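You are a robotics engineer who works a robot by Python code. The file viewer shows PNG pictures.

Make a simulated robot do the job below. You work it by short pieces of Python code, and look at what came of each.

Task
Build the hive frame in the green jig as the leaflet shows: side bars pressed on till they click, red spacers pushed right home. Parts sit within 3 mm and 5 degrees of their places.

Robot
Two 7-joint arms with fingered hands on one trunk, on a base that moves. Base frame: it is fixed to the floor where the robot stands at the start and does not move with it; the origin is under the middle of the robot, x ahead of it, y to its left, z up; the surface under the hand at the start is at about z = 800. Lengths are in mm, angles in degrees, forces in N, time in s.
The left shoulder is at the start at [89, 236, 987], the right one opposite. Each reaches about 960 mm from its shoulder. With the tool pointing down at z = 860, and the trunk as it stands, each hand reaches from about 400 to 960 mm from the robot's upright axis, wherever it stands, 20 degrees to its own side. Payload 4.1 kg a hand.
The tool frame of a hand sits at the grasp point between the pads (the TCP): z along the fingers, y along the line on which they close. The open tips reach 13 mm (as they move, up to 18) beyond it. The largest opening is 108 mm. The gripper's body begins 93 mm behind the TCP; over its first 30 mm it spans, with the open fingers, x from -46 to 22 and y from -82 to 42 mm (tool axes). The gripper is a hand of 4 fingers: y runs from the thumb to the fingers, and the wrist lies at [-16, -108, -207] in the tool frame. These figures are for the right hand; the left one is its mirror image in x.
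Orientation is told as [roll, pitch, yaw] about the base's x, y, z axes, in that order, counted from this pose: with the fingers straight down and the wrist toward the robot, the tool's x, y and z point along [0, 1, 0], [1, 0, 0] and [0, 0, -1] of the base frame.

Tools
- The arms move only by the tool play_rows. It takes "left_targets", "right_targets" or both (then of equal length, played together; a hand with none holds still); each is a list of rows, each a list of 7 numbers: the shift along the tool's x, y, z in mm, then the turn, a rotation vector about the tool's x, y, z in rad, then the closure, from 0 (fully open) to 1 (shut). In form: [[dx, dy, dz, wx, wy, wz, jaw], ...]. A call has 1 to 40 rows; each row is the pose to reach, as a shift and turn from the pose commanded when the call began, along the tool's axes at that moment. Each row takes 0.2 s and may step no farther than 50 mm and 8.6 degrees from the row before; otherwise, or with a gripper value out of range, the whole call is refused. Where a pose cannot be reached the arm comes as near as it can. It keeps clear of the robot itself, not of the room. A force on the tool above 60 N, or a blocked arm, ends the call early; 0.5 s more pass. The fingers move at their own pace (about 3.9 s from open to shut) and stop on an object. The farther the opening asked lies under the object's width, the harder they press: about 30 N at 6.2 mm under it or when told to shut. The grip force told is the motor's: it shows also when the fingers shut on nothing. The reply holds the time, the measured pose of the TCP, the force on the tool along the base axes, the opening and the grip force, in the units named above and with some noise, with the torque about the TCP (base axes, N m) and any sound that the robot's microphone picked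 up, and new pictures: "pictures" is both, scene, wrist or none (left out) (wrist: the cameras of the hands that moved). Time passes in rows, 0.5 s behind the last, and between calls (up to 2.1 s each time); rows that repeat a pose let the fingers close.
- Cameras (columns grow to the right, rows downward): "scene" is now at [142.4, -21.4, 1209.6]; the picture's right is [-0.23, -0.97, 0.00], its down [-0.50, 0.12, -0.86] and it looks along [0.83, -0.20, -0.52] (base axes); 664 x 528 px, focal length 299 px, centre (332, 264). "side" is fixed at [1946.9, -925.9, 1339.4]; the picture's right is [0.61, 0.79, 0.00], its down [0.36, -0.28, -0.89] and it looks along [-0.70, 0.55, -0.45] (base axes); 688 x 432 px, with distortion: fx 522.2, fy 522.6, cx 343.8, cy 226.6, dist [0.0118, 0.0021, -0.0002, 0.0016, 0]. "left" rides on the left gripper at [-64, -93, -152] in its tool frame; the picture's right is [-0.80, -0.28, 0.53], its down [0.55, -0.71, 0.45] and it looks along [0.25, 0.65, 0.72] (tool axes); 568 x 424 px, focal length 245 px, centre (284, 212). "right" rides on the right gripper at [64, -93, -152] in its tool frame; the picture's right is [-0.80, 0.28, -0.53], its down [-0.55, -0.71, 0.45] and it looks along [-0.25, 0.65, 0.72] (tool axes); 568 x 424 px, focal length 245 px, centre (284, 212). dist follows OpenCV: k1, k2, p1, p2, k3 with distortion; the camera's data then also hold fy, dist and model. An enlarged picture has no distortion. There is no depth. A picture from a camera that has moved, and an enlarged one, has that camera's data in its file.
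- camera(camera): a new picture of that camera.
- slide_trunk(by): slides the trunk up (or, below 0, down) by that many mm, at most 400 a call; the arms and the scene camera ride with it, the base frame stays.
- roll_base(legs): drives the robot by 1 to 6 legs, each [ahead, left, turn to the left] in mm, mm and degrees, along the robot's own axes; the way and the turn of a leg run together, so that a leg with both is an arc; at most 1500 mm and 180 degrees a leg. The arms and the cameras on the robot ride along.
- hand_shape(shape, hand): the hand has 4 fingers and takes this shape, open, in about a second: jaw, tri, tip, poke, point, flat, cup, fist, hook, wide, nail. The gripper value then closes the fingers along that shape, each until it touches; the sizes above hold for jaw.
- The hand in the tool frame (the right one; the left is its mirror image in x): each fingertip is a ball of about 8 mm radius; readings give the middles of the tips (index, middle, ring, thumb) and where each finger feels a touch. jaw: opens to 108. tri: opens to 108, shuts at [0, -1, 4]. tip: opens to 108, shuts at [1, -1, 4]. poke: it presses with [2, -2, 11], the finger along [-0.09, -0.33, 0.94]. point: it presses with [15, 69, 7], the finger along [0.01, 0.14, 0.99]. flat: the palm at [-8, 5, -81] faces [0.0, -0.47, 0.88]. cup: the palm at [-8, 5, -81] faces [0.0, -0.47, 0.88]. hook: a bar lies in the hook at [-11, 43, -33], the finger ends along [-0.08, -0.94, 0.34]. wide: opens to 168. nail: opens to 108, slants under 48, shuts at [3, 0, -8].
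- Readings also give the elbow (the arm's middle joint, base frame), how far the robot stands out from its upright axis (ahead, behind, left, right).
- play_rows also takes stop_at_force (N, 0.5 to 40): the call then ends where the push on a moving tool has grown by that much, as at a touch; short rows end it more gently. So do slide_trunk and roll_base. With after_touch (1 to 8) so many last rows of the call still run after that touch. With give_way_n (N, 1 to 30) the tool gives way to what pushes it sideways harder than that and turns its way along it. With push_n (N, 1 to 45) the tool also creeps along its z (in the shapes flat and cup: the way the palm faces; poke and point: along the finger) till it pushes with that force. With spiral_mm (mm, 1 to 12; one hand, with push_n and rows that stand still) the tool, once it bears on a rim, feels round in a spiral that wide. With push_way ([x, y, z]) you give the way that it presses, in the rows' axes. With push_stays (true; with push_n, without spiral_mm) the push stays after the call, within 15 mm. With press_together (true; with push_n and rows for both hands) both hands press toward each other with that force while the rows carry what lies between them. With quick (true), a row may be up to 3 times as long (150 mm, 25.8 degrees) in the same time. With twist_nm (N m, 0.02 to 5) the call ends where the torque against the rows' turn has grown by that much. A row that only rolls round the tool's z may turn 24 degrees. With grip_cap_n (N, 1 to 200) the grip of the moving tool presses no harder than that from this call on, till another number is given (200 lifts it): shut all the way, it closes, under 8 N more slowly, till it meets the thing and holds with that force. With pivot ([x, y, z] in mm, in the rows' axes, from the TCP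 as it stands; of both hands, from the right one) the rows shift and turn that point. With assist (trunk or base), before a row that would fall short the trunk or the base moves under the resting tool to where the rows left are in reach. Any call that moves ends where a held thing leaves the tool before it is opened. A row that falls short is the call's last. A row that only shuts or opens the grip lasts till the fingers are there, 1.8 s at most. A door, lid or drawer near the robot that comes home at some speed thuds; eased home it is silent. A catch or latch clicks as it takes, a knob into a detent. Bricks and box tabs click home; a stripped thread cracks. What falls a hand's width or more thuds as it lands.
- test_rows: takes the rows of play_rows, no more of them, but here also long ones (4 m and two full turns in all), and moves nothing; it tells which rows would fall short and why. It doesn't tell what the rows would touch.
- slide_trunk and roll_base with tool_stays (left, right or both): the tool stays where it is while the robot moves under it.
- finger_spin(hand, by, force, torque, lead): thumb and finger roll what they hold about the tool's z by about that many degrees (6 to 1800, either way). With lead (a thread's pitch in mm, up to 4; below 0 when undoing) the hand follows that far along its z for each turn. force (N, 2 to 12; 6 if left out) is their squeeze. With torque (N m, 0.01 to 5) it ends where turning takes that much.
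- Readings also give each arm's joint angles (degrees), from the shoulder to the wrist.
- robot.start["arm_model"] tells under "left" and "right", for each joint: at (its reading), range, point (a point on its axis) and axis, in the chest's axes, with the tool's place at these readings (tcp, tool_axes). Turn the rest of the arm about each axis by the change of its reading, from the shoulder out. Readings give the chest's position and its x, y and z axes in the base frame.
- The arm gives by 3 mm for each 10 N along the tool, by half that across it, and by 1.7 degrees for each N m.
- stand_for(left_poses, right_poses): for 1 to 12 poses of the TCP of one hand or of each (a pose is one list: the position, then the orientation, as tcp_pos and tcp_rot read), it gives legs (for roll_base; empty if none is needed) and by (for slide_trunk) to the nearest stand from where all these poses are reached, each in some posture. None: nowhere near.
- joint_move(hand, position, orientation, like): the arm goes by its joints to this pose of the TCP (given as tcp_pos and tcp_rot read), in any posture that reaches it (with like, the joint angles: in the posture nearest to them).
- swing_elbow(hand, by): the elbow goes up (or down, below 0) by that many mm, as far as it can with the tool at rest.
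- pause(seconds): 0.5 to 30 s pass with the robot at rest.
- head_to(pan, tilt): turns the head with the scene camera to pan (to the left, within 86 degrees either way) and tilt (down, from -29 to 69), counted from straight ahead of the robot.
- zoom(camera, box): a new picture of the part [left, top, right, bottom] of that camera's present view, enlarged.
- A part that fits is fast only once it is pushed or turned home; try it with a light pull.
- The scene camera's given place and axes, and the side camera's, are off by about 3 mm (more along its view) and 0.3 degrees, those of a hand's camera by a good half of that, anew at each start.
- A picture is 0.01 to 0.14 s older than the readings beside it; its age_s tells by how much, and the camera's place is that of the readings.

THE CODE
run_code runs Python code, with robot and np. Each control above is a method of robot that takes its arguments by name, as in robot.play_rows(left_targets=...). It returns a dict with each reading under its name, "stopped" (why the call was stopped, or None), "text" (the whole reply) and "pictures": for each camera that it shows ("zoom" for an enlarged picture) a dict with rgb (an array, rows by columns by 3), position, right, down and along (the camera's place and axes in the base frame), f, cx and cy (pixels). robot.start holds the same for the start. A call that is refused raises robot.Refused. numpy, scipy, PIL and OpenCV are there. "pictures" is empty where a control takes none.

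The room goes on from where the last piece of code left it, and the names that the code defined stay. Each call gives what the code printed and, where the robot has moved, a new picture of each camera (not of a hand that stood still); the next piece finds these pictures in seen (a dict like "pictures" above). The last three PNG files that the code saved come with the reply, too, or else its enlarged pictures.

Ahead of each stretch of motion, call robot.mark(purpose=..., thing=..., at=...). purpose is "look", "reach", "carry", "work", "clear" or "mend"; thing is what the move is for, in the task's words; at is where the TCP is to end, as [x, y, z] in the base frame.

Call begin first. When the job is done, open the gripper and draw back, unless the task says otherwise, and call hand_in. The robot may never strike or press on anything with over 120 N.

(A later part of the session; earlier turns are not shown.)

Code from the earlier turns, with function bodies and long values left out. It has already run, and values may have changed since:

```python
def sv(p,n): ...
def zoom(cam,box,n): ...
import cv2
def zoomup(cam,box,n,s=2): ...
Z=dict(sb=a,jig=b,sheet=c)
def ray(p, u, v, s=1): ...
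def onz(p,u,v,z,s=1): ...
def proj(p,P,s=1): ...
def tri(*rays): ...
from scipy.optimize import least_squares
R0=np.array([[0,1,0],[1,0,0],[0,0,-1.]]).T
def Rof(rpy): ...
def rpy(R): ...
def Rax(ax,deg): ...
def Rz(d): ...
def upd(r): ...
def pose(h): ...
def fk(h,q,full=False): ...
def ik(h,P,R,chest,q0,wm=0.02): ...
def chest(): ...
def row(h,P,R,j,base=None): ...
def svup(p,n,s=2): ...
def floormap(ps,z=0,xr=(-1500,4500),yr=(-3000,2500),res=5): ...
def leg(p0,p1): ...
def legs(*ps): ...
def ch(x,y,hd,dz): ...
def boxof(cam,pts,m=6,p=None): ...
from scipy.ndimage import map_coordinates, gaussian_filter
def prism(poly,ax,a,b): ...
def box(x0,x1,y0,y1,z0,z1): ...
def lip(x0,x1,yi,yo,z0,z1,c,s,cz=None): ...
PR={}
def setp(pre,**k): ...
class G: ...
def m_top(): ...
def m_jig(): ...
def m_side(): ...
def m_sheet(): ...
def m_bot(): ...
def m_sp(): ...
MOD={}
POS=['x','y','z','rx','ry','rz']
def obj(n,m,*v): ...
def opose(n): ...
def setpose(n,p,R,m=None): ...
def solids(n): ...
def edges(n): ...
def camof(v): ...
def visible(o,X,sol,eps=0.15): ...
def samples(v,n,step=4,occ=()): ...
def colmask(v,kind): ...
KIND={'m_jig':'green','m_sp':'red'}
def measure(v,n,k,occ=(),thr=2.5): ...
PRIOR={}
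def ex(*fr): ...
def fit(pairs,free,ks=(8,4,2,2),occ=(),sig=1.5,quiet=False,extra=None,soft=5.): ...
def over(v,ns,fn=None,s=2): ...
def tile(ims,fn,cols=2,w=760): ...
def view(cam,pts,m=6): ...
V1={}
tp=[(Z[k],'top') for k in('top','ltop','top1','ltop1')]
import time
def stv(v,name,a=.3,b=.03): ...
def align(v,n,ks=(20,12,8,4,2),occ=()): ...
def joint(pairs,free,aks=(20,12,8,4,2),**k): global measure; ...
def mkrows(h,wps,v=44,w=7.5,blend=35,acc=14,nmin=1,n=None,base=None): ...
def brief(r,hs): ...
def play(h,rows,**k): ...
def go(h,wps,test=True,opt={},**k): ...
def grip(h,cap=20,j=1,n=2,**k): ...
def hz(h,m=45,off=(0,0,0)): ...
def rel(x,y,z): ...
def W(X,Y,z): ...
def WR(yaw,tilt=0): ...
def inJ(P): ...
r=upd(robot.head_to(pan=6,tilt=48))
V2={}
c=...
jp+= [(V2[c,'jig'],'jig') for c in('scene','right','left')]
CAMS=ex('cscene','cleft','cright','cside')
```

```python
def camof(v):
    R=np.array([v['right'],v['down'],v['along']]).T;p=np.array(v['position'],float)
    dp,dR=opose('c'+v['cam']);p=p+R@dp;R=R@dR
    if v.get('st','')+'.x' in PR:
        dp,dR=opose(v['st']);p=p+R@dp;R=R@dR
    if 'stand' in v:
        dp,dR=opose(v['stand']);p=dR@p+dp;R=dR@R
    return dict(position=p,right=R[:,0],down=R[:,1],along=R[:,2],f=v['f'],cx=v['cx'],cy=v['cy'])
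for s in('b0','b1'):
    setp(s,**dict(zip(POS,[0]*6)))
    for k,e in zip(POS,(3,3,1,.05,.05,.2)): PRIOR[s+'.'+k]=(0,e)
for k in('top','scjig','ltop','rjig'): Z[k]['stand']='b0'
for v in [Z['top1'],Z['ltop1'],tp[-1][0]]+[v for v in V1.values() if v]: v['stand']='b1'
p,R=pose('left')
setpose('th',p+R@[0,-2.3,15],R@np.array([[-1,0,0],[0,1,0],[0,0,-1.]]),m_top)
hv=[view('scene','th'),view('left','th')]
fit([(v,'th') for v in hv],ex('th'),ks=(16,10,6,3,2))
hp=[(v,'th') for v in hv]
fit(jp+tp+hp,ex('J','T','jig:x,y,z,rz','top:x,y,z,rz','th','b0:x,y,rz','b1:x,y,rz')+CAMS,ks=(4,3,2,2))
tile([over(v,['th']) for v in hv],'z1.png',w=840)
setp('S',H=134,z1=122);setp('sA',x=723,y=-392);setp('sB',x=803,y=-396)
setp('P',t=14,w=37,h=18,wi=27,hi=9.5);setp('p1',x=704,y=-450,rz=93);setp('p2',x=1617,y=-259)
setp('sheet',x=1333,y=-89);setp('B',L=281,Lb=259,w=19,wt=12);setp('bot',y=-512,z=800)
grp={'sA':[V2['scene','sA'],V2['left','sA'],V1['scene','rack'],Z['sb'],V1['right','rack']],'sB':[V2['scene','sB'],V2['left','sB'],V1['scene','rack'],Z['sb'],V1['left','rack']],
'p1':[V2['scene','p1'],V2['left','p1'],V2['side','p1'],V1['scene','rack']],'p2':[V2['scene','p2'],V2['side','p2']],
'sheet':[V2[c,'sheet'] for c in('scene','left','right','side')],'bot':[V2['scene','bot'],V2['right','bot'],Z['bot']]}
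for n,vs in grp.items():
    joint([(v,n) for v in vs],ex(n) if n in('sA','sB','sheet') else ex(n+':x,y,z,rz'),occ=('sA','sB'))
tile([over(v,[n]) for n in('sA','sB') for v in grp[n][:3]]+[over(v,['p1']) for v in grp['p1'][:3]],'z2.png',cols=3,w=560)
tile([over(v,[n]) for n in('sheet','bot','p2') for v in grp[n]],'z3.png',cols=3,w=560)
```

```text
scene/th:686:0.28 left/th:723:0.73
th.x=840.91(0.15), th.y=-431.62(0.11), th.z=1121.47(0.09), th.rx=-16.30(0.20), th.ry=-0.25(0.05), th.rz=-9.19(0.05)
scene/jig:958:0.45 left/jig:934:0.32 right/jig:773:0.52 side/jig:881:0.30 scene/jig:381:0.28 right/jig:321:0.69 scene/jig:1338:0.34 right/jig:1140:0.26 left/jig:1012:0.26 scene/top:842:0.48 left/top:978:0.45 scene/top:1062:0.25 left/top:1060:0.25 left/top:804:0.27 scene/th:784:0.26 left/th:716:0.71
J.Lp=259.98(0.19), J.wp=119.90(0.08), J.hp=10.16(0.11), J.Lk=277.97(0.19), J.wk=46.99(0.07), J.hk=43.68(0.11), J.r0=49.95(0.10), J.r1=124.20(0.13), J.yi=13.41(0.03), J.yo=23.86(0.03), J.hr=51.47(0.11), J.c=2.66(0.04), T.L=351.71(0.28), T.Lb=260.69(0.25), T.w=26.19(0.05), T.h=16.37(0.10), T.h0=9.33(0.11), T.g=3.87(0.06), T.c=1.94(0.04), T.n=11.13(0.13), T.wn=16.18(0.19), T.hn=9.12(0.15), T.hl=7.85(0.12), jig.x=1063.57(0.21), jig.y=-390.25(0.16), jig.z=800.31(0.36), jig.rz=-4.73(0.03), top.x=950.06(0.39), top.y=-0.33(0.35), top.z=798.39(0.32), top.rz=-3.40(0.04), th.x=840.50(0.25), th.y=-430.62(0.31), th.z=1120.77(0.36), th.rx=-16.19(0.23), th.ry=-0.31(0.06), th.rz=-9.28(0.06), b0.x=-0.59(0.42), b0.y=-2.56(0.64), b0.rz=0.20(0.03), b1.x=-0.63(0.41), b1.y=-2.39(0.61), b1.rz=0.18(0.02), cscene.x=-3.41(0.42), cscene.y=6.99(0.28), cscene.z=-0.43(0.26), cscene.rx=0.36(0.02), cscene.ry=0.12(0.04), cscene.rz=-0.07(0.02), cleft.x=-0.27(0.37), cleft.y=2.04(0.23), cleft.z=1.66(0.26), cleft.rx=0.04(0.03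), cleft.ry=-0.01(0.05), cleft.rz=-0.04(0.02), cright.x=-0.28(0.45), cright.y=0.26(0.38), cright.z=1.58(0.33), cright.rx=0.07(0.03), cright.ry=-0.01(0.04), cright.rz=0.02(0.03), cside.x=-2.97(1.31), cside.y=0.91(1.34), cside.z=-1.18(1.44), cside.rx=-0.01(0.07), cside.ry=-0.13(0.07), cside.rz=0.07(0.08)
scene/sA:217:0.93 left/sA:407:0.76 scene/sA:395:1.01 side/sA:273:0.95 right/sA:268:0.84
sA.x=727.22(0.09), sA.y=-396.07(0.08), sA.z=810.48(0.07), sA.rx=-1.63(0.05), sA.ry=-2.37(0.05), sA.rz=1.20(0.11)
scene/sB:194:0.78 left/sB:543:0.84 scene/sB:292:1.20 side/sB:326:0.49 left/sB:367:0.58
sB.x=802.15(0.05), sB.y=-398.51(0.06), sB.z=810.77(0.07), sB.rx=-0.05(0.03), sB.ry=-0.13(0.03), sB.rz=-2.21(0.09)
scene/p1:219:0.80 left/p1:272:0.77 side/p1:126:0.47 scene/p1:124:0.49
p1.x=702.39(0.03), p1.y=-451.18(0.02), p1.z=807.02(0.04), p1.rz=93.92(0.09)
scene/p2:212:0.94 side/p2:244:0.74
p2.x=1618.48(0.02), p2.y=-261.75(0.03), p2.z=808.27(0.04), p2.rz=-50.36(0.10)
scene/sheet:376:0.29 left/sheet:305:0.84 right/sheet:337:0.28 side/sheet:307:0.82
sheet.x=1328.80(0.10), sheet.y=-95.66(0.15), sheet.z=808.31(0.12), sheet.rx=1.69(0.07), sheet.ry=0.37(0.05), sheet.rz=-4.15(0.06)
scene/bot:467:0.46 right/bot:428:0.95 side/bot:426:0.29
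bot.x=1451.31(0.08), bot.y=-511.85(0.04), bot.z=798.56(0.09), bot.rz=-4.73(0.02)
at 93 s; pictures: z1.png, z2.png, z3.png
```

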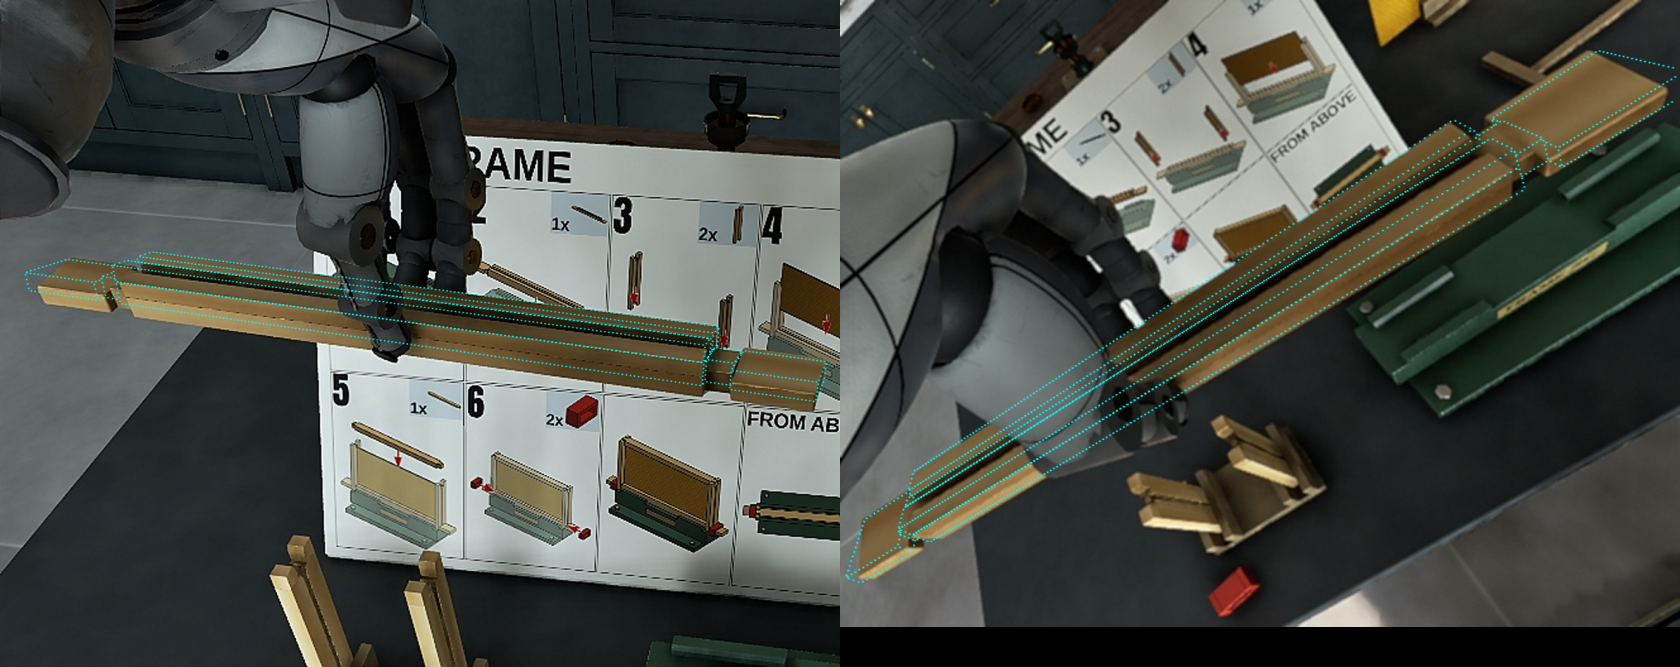

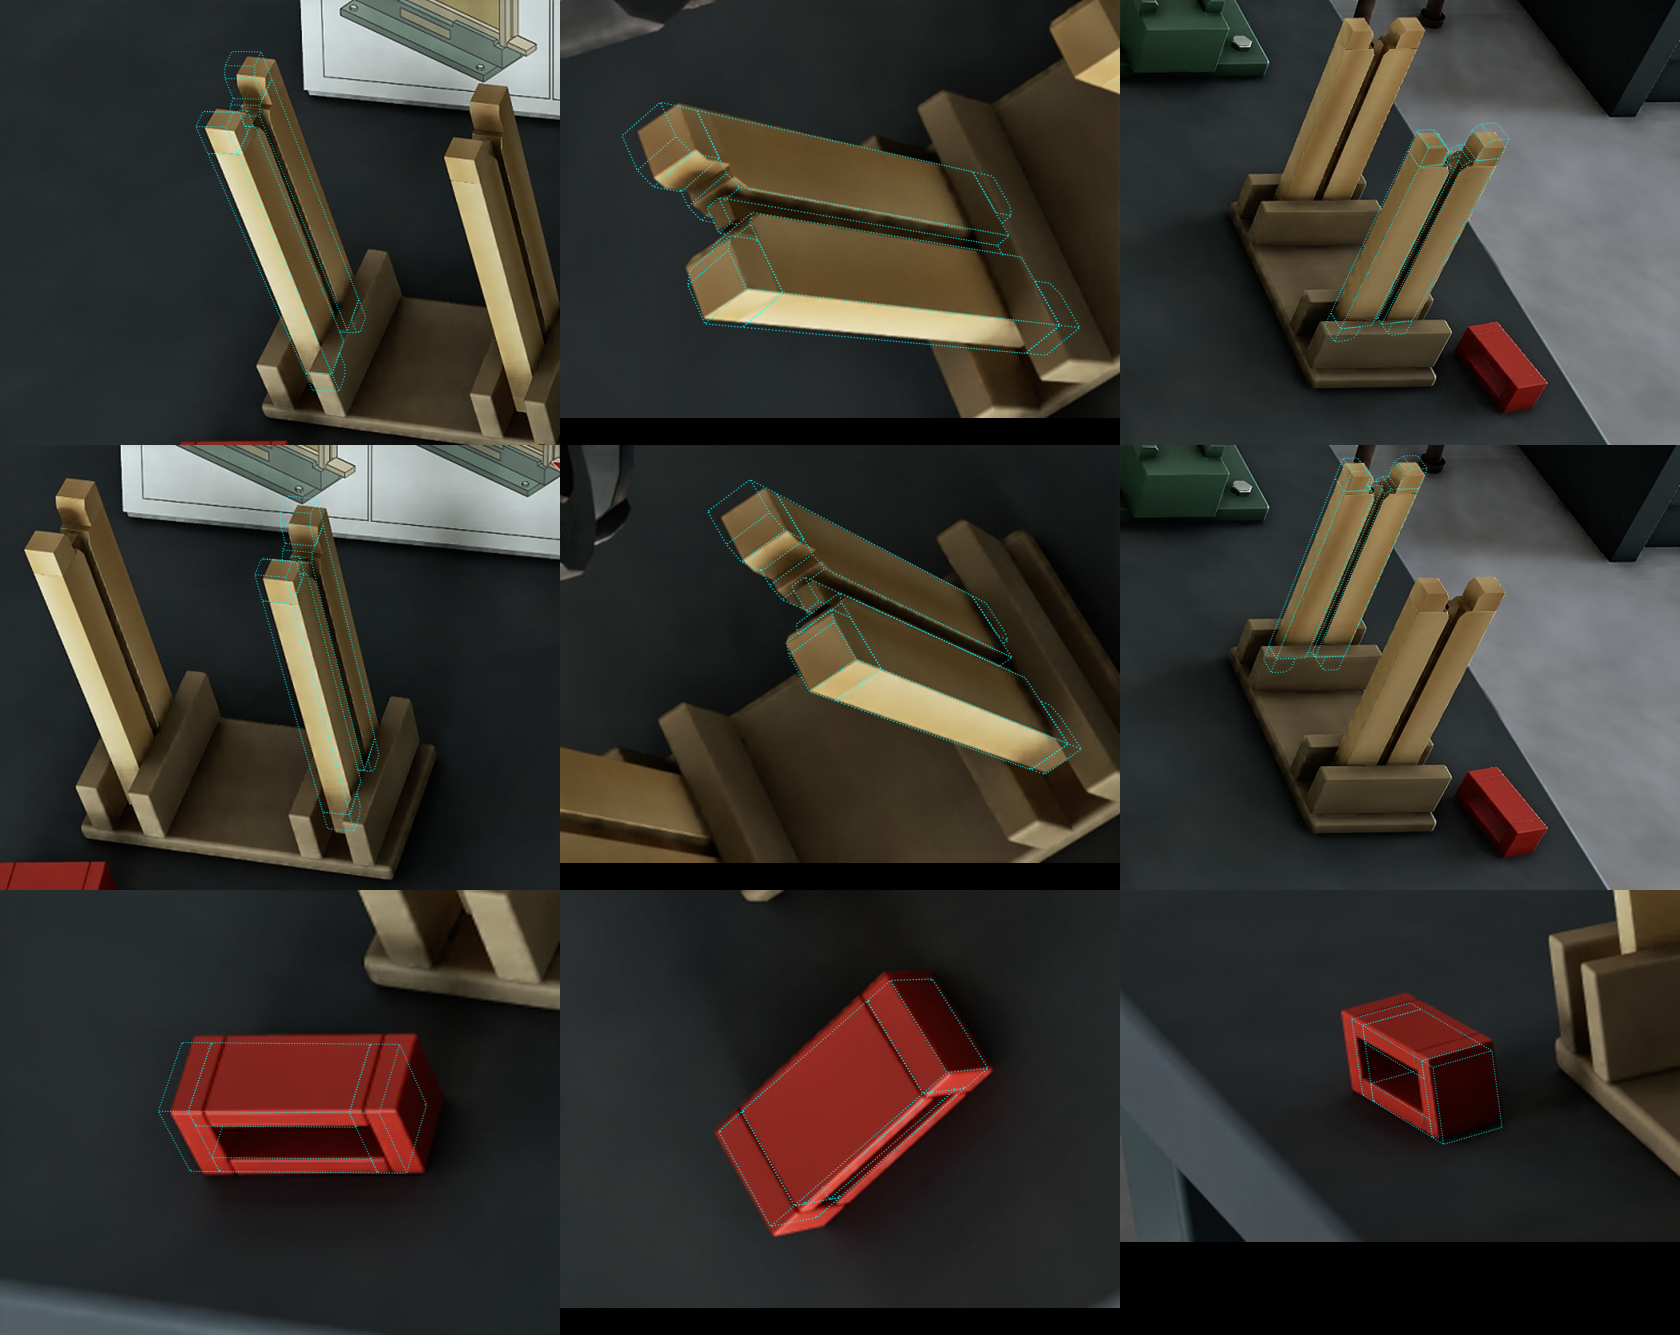

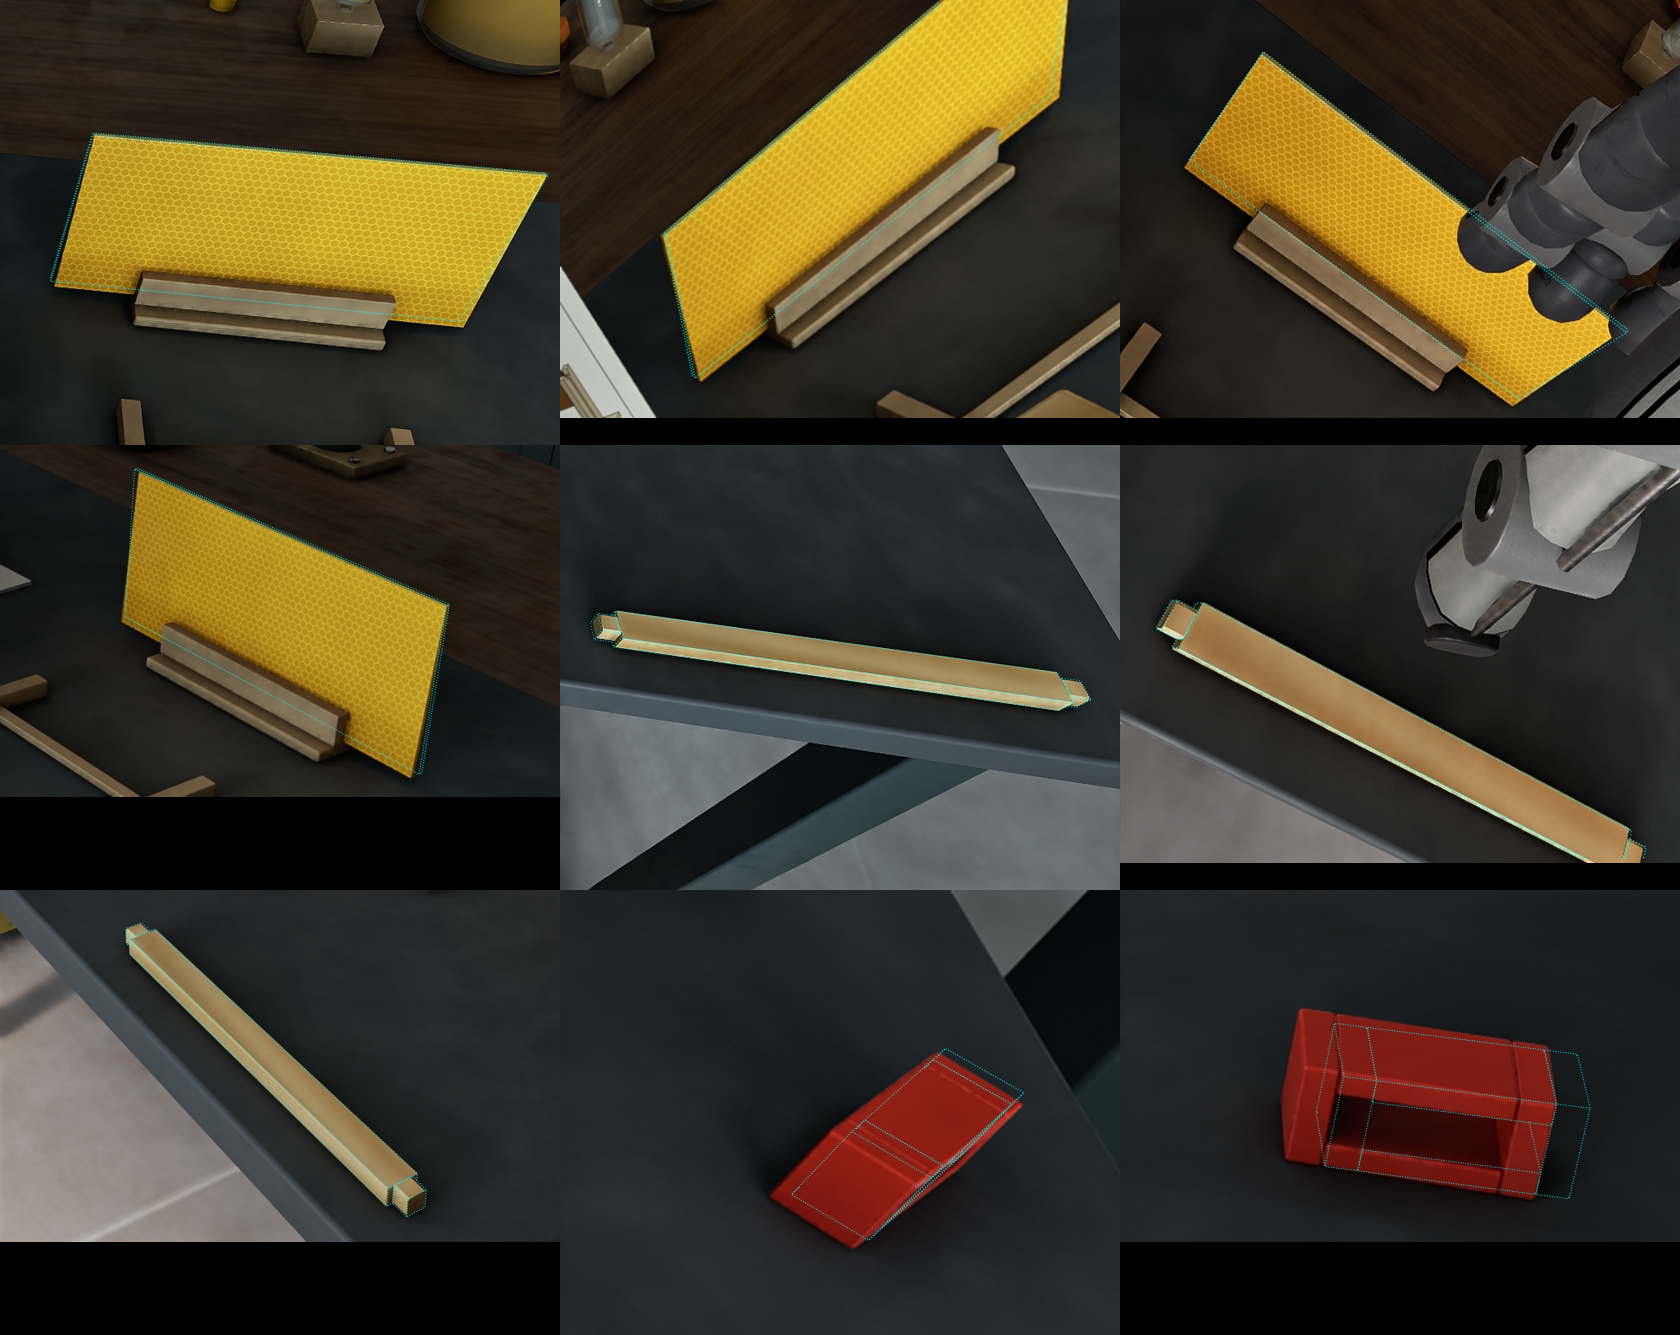

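```python
from scipy.signal import fftconvolve
def sil(v,n,sc=1):
    c=camof(v);m=np.zeros(v['rgb'].shape[:2],np.uint8)
    for V,E in solids(n):
        h=cv2.convexHull(np.clip((proj(c,V)-.5)*16,-1e6,1e6).astype(np.int32));cv2.fillConvexPoly(m,h,255,cv2.LINE_AA,4)
    return m/255.
def cmask(v,kind):
    a=gaussian_filter(v['rgb'].astype(float),(.7,.7,0));r,g,b=a[...,0],a[...,1],a[...,2]
    return {'wood':(r>b*1.5+4)&(r>g*1.03)&(g>b*1.25)&(r>45),'green':(g>r*1.25+2)&(g>b*1.08),'red':(r>g*1.9+8),'yellow':(r>b*2.6)&(g>b*2)&(r>70)}[kind]
def align(v,n,ks=(6,4,2),occ=(),rng=90):
    nm='tmp%d'%id(v);stv(v,nm,10,1)
    kind={**KIND,'m_sheet':'yellow'}.get(MOD[n].__name__,'wood')
    m=sil(v,n);c=cmask(v,kind)*2.-1;cc=fftconvolve(c,m[::-1,::-1],'full');H,Wd=m.shape
    sub=cc[H-1-rng:H+rng,Wd-1-rng:Wd+rng];dy,dx=np.array(np.unravel_index(sub.argmax(),sub.shape))-rng
    X=edges(n).reshape(-1,3).mean(0);tg=proj(camof(v),X)+[dx,dy]
    def f(x):
        PR[nm+'.x'],PR[nm+'.y']=x;return proj(camof(v),X)-tg
    f(least_squares(f,[.1,.1]).x)
    fit([(v,n)],ex(nm+':x,y,z,rz'),ks=(6,4,2),quiet=True,occ=occ)
def drop(v):
    for a in POS: PR.pop(v['st']+'.'+a)
    v.pop('st')
for s in('b0','b1'): setp(s,**dict(zip(POS,[0]*6)))
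setp('cscene',x=-.41,y=1.97,z=-2.06,rx=.06,ry=-.11,rz=-.12);setp('cleft',x=-.63,y=.57,z=.24,rx=-.23,ry=.04,rz=-.13)
setp('P',t=15,w=38,h=19,wi=27,hi=10);setp('F',L=266,H=120);setp('S',w=34,H=134,z1=123,t=9.5)
obj('sA',m_side,723,-392,806,0,0,-3);obj('sB',m_side,803,-396,806,0,0,-3);setp('p1',rz=94.5);setp('p2',rz=-50);setp('sheet',ry=0,z=804,rx=0)
ims=[]
for v,n in jp[-3:]+[(v,n) for n in('p1','p2','sA','sB') for v in grp[n][:3]]+[(grp['sheet'][0],'sheet')]:
    align(v,n);ims.append(over(v,[n]));print(v['cam'],n,opose(v['st'])[0]);drop(v)
tile(ims[:6],'z1.png',cols=3,w=560);tile(ims[6:],'z2.png',cols=3,w=560)
tile([v['rgb'] for v in hv],'z3.png',w=840)
```

```text
scene jig [-2.2  1.  -1.5]
right jig [ 0.5 -0.2 -0.7]
left jig [ 0.1 -1.3  1.8]
scene p1 [-1.4  2.5 -0.1]
left p1 [ 1.5 -2.5  1. ]
side p1 [-3.6  4.9 12.8]
scene p2 [-4.1  0.9 -8.2]
side p2 [-1.8 10.5 -5.3]
scene sA [  8.5   5.9 -45.7]
left sA [ 1.8  3.4 10.2]
scene sA [-0.1  2.   4.6]
scene sB [-6.4  0.4 25.8]
left sB [ 2.9  2.6 14.7]
scene sB [ 2.6  1.3 14.6]
scene sheet [-3.8  2.6 -7. ]
at 93 s; pictures: z1.png, z2.png, z3.png
```

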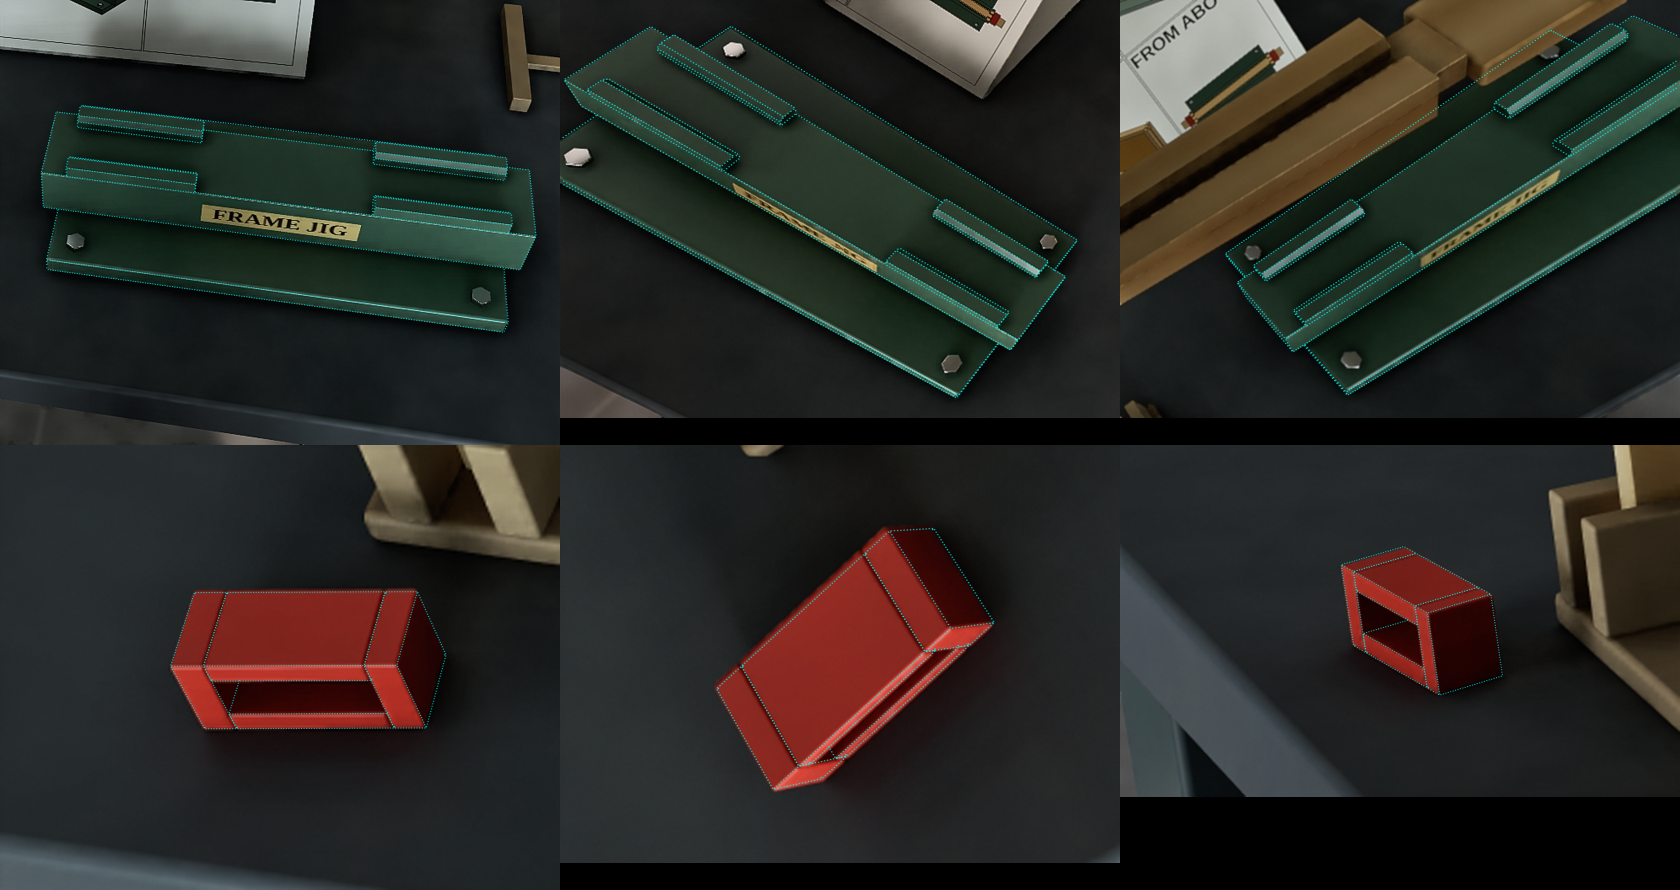

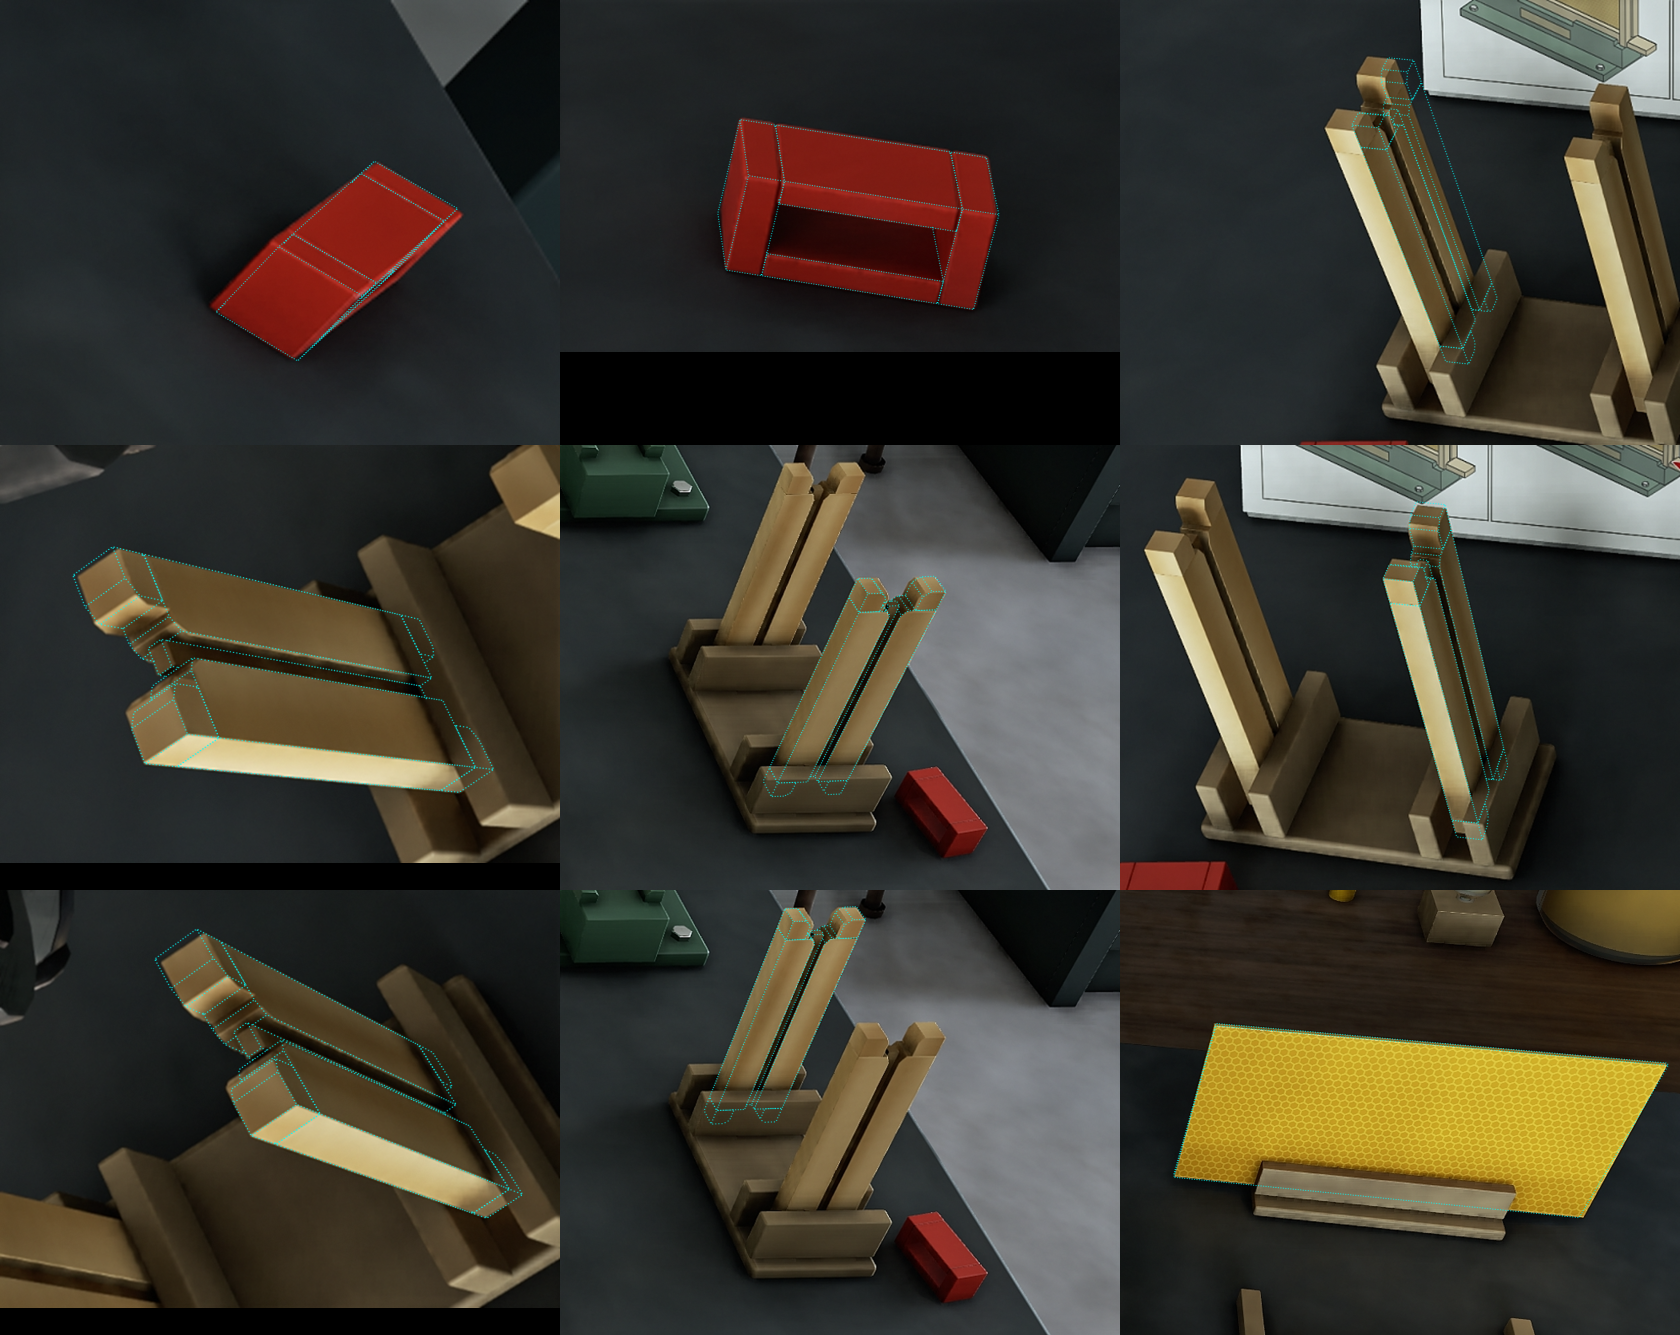

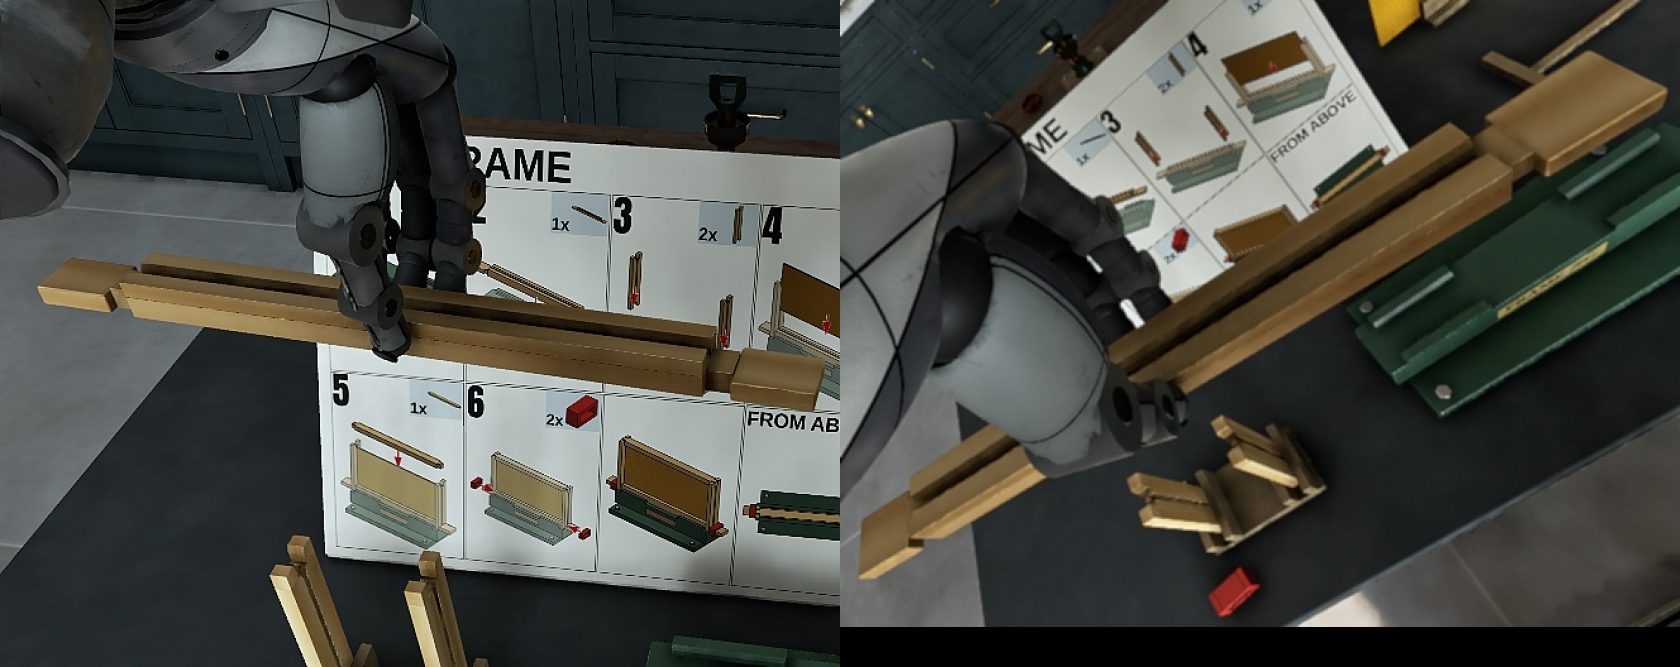

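```python
def ptfit(n,obs,free=None,quiet=False):
    free=free or ex(n)
    def f(x):
        for a,b in zip(free,x): PR[a]=float(b)
        p,R=opose(n)
        return np.r_[np.concatenate([proj(camof(v),p+R@np.array(X() if callable(X) else X))-np.array(uv)/s for v,X,uv,s in obs]),(x-x0)*.02]
    x0=np.array([PR[a] for a in free]);s=least_squares(f,x0);r=f(s.x)
    if not quiet: print(n,dict(zip(free,s.x.round(2).tolist())),'res',r[:-len(free)].round(1))
T_=G('T');a,b,w_,h_,l_=T_.L/2,T_.Lb/2,13,16.3,8.5
s1,s2=840/664,840/568
ptfit('th',[(hv[0],X,uv,s1) for X,uv in [((-a,-w_,l_),(38,287)),((-a,w_,l_),(72,258)),((-b,-w_,h_),(121,283)),((b,-w_,h_),(704,349)),((b,w_,h_),(716,326)),((b,-w_,0),(702,395)),((a,-w_,l_),(816,392)),((a,w_,l_),(825,360))]]+
 [(hv[1],X,(u-840,v),s2) for X,(u,v) in [((a,w_,l_),(1591,51)),((a,-w_,l_),(1666,86)),((b,w_,h_),(1452,124)),((b,-w_,h_),(1512,169)),((-a,w_,l_),(862,530)),((-a,-w_,l_),(860,571))]])
def joint(pairs,free,use_sil=True,aks=(8,4,2),**k):
    global measure
    ms={}
    for v,n in pairs:
        old=v.get('st')
        if use_sil and MOD[n].__name__ in('m_sp','m_sheet'): align(v,n)
        else:
            nm='tmp%d'%id(v);stv(v,nm,4,.5);fit([(v,n)],ex(nm+':x,y'),ks=(16,10),quiet=True,occ=k.get('occ',()));fit([(v,n)],ex(nm+':x,y,z,rz'),ks=aks,quiet=True,occ=k.get('occ',()))
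        ms[id(v),n]=measure(v,n,3,k.get('occ',()));drop(v)
        if old: v['st']=old
    m0=measure
    try:
        measure=lambda v,n,kk,occ=(): ms[id(v),n]
        fit(pairs,free,**{**k,'ks':(60,10,3),'quiet':True})
    finally: measure=m0
    fit(pairs,free,**{'ks':(4,3,2),**k})
setp('p2',rz=-52)
op=[(v,n) for n in('p1','p2','sheet','bot') for v in grp[n]]
FREE=ex('J','T','P','F','B','jig:x,y,z,rz','top:x,y,z,rz','p1:x,y,z,rz','p2:x,y,z,rz','bot:x,y,z,rz','sheet:x,y,z,rx,rz','th','b0:x,y,rz','b1:x,y,rz')+CAMS
t0=time.time();joint(jp+tp+hp+op,FREE);print(time.time()-t0)
tile([over(v,['th']) for v in hv],'z1.png',w=840)
tile([over(v,[n]) for v,n in op],'z2.png',cols=4,w=450)
```

```text
th {'th.x': 840.83, 'th.y': -427.04, 'th.z': 1118.75, 'th.rx': -4.34, 'th.ry': -0.64, 'th.rz': -9.2} res [ -4.8   0.6  -2.    3.4  -4.2   0.2  -2.3   9.4  -0.1   2.5  -1.1   1.5
  -1.4   1.3  -0.5   0.3  -2.2  -3.2   3.2  -3.6  -2.6  -3.2  -1.4  -5.1
   2.4 -11.2  -1.4   0.7]
scene/jig:959:0.44 left/jig:930:0.45 right/jig:764:0.60 side/jig:870:0.30 scene/jig:382:0.46 right/jig:292:0.61 scene/jig:1423:0.32 right/jig:1121:0.33 left/jig:1003:0.29 scene/top:841:0.52 left/top:962:0.33 scene/top:1060:0.42 left/top:1047:1.57 left/top:831:0.41 scene/th:1050:0.21 left/th:1055:0.33 scene/p1:572:0.46 left/p1:512:0.88 side/p1:395:0.47 scene/p1:104:0.37 scene/p2:466:0.86 side/p2:646:0.38 scene/sheet:446:0.29 left/sheet:325:0.22 right/sheet:278:0.46 side/sheet:385:0.59 scene/bot:446:0.24 right/bot:426:0.40 side/bot:422:0.19
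J.Lp=260.25(0.18), J.wp=120.40(0.08), J.hp=10.04(0.10), J.Lk=278.18(0.18), J.wk=47.11(0.07), J.hk=43.71(0.10), J.r0=50.11(0.09), J.r1=124.25(0.12), J.yi=13.44(0.03), J.yo=23.97(0.03), J.hr=51.53(0.09), J.c=2.68(0.04), T.L=349.19(0.28), T.Lb=258.40(0.24), T.w=25.94(0.05), T.h=16.65(0.08), T.h0=9.32(0.09), T.g=3.56(0.06), T.c=2.11(0.03), T.n=11.29(0.12), T.wn=16.07(0.19), T.hn=9.46(0.14), T.hl=8.32(0.10), P.t=15.52(0.03), P.w=37.62(0.04), P.h=18.85(0.03), P.wi=26.72(0.03), P.hi=9.86(0.04), F.L=265.04(0.22), F.t=2.26(0.11), F.H=117.23(0.33), B.L=280.26(0.37), B.Lb=258.25(0.28), B.w=19.53(0.06), B.h=12.37(0.12), B.wt=9.89(0.21), jig.x=1065.89(0.18), jig.y=-388.71(0.15), jig.z=799.30(0.34), jig.rz=-4.82(0.03), top.x=949.71(0.38), top.y=3.48(0.32), top.z=799.14(0.31), top.rz=-3.56(0.04), p1.x=704.36(0.14), p1.y=-449.01(0.24), p1.z=806.97(0.33), p1.rz=95.19(0.06), p2.x=1617.61(0.41), p2.y=-265.56(0.35), p2.z=810.69(0.39), p2.rz=-52.82(0.07), bot.x=1454.00(0.31), bot.y=-511.43(0.23), bot.z=797.32(0.39), bot.rz=-4.85(0.03), sheet.x=1331.87(0.35), sheet.y=-100.24(0.38), sheet.z=807.71(0.45), sheet.rx=-0.97(0.20), sheet.rz=-4.65(0.04), th.x=840.91(0.18), th.y=-426.45(0.25), th.z=1117.92(0.32), th.rx=-0.07(0.22), th.ry=-0.38(0.04), th.rz=-9.24(0.05), b0.x=-0.42(0.39), b0.y=1.85(0.58), b0.rz=0.25(0.02), b1.x=0.54(0.36), b1.y=2.28(0.54), b1.rz=0.21(0.02), cscene.x=-6.22(0.33), cscene.y=4.37(0.25), cscene.z=-2.09(0.25), cscene.rx=0.21(0.01), cscene.ry=0.39(0.03), cscene.rz=-0.01(0.02), cleft.x=-0.57(0.31), cleft.y=0.73(0.22), cleft.z=3.07(0.22), cleft.rx=0.16(0.02), cleft.ry=0.14(0.04), cleft.rz=0.01(0.02), cright.x=0.83(0.43), cright.y=-1.01(0.34), cright.z=1.51(0.28), cright.rx=-0.08(0.03), cright.ry=0.17(0.03), cright.rz=-0.02(0.02), cside.x=-7.06(0.59), cside.y=5.65(0.72), cside.z=-2.28(0.61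), cside.rx=0.20(0.04), cside.ry=0.22(0.03), cside.rz=-0.26(0.03)
24.286266088485718
at 93 s; pictures: z1.png, z2.png
```

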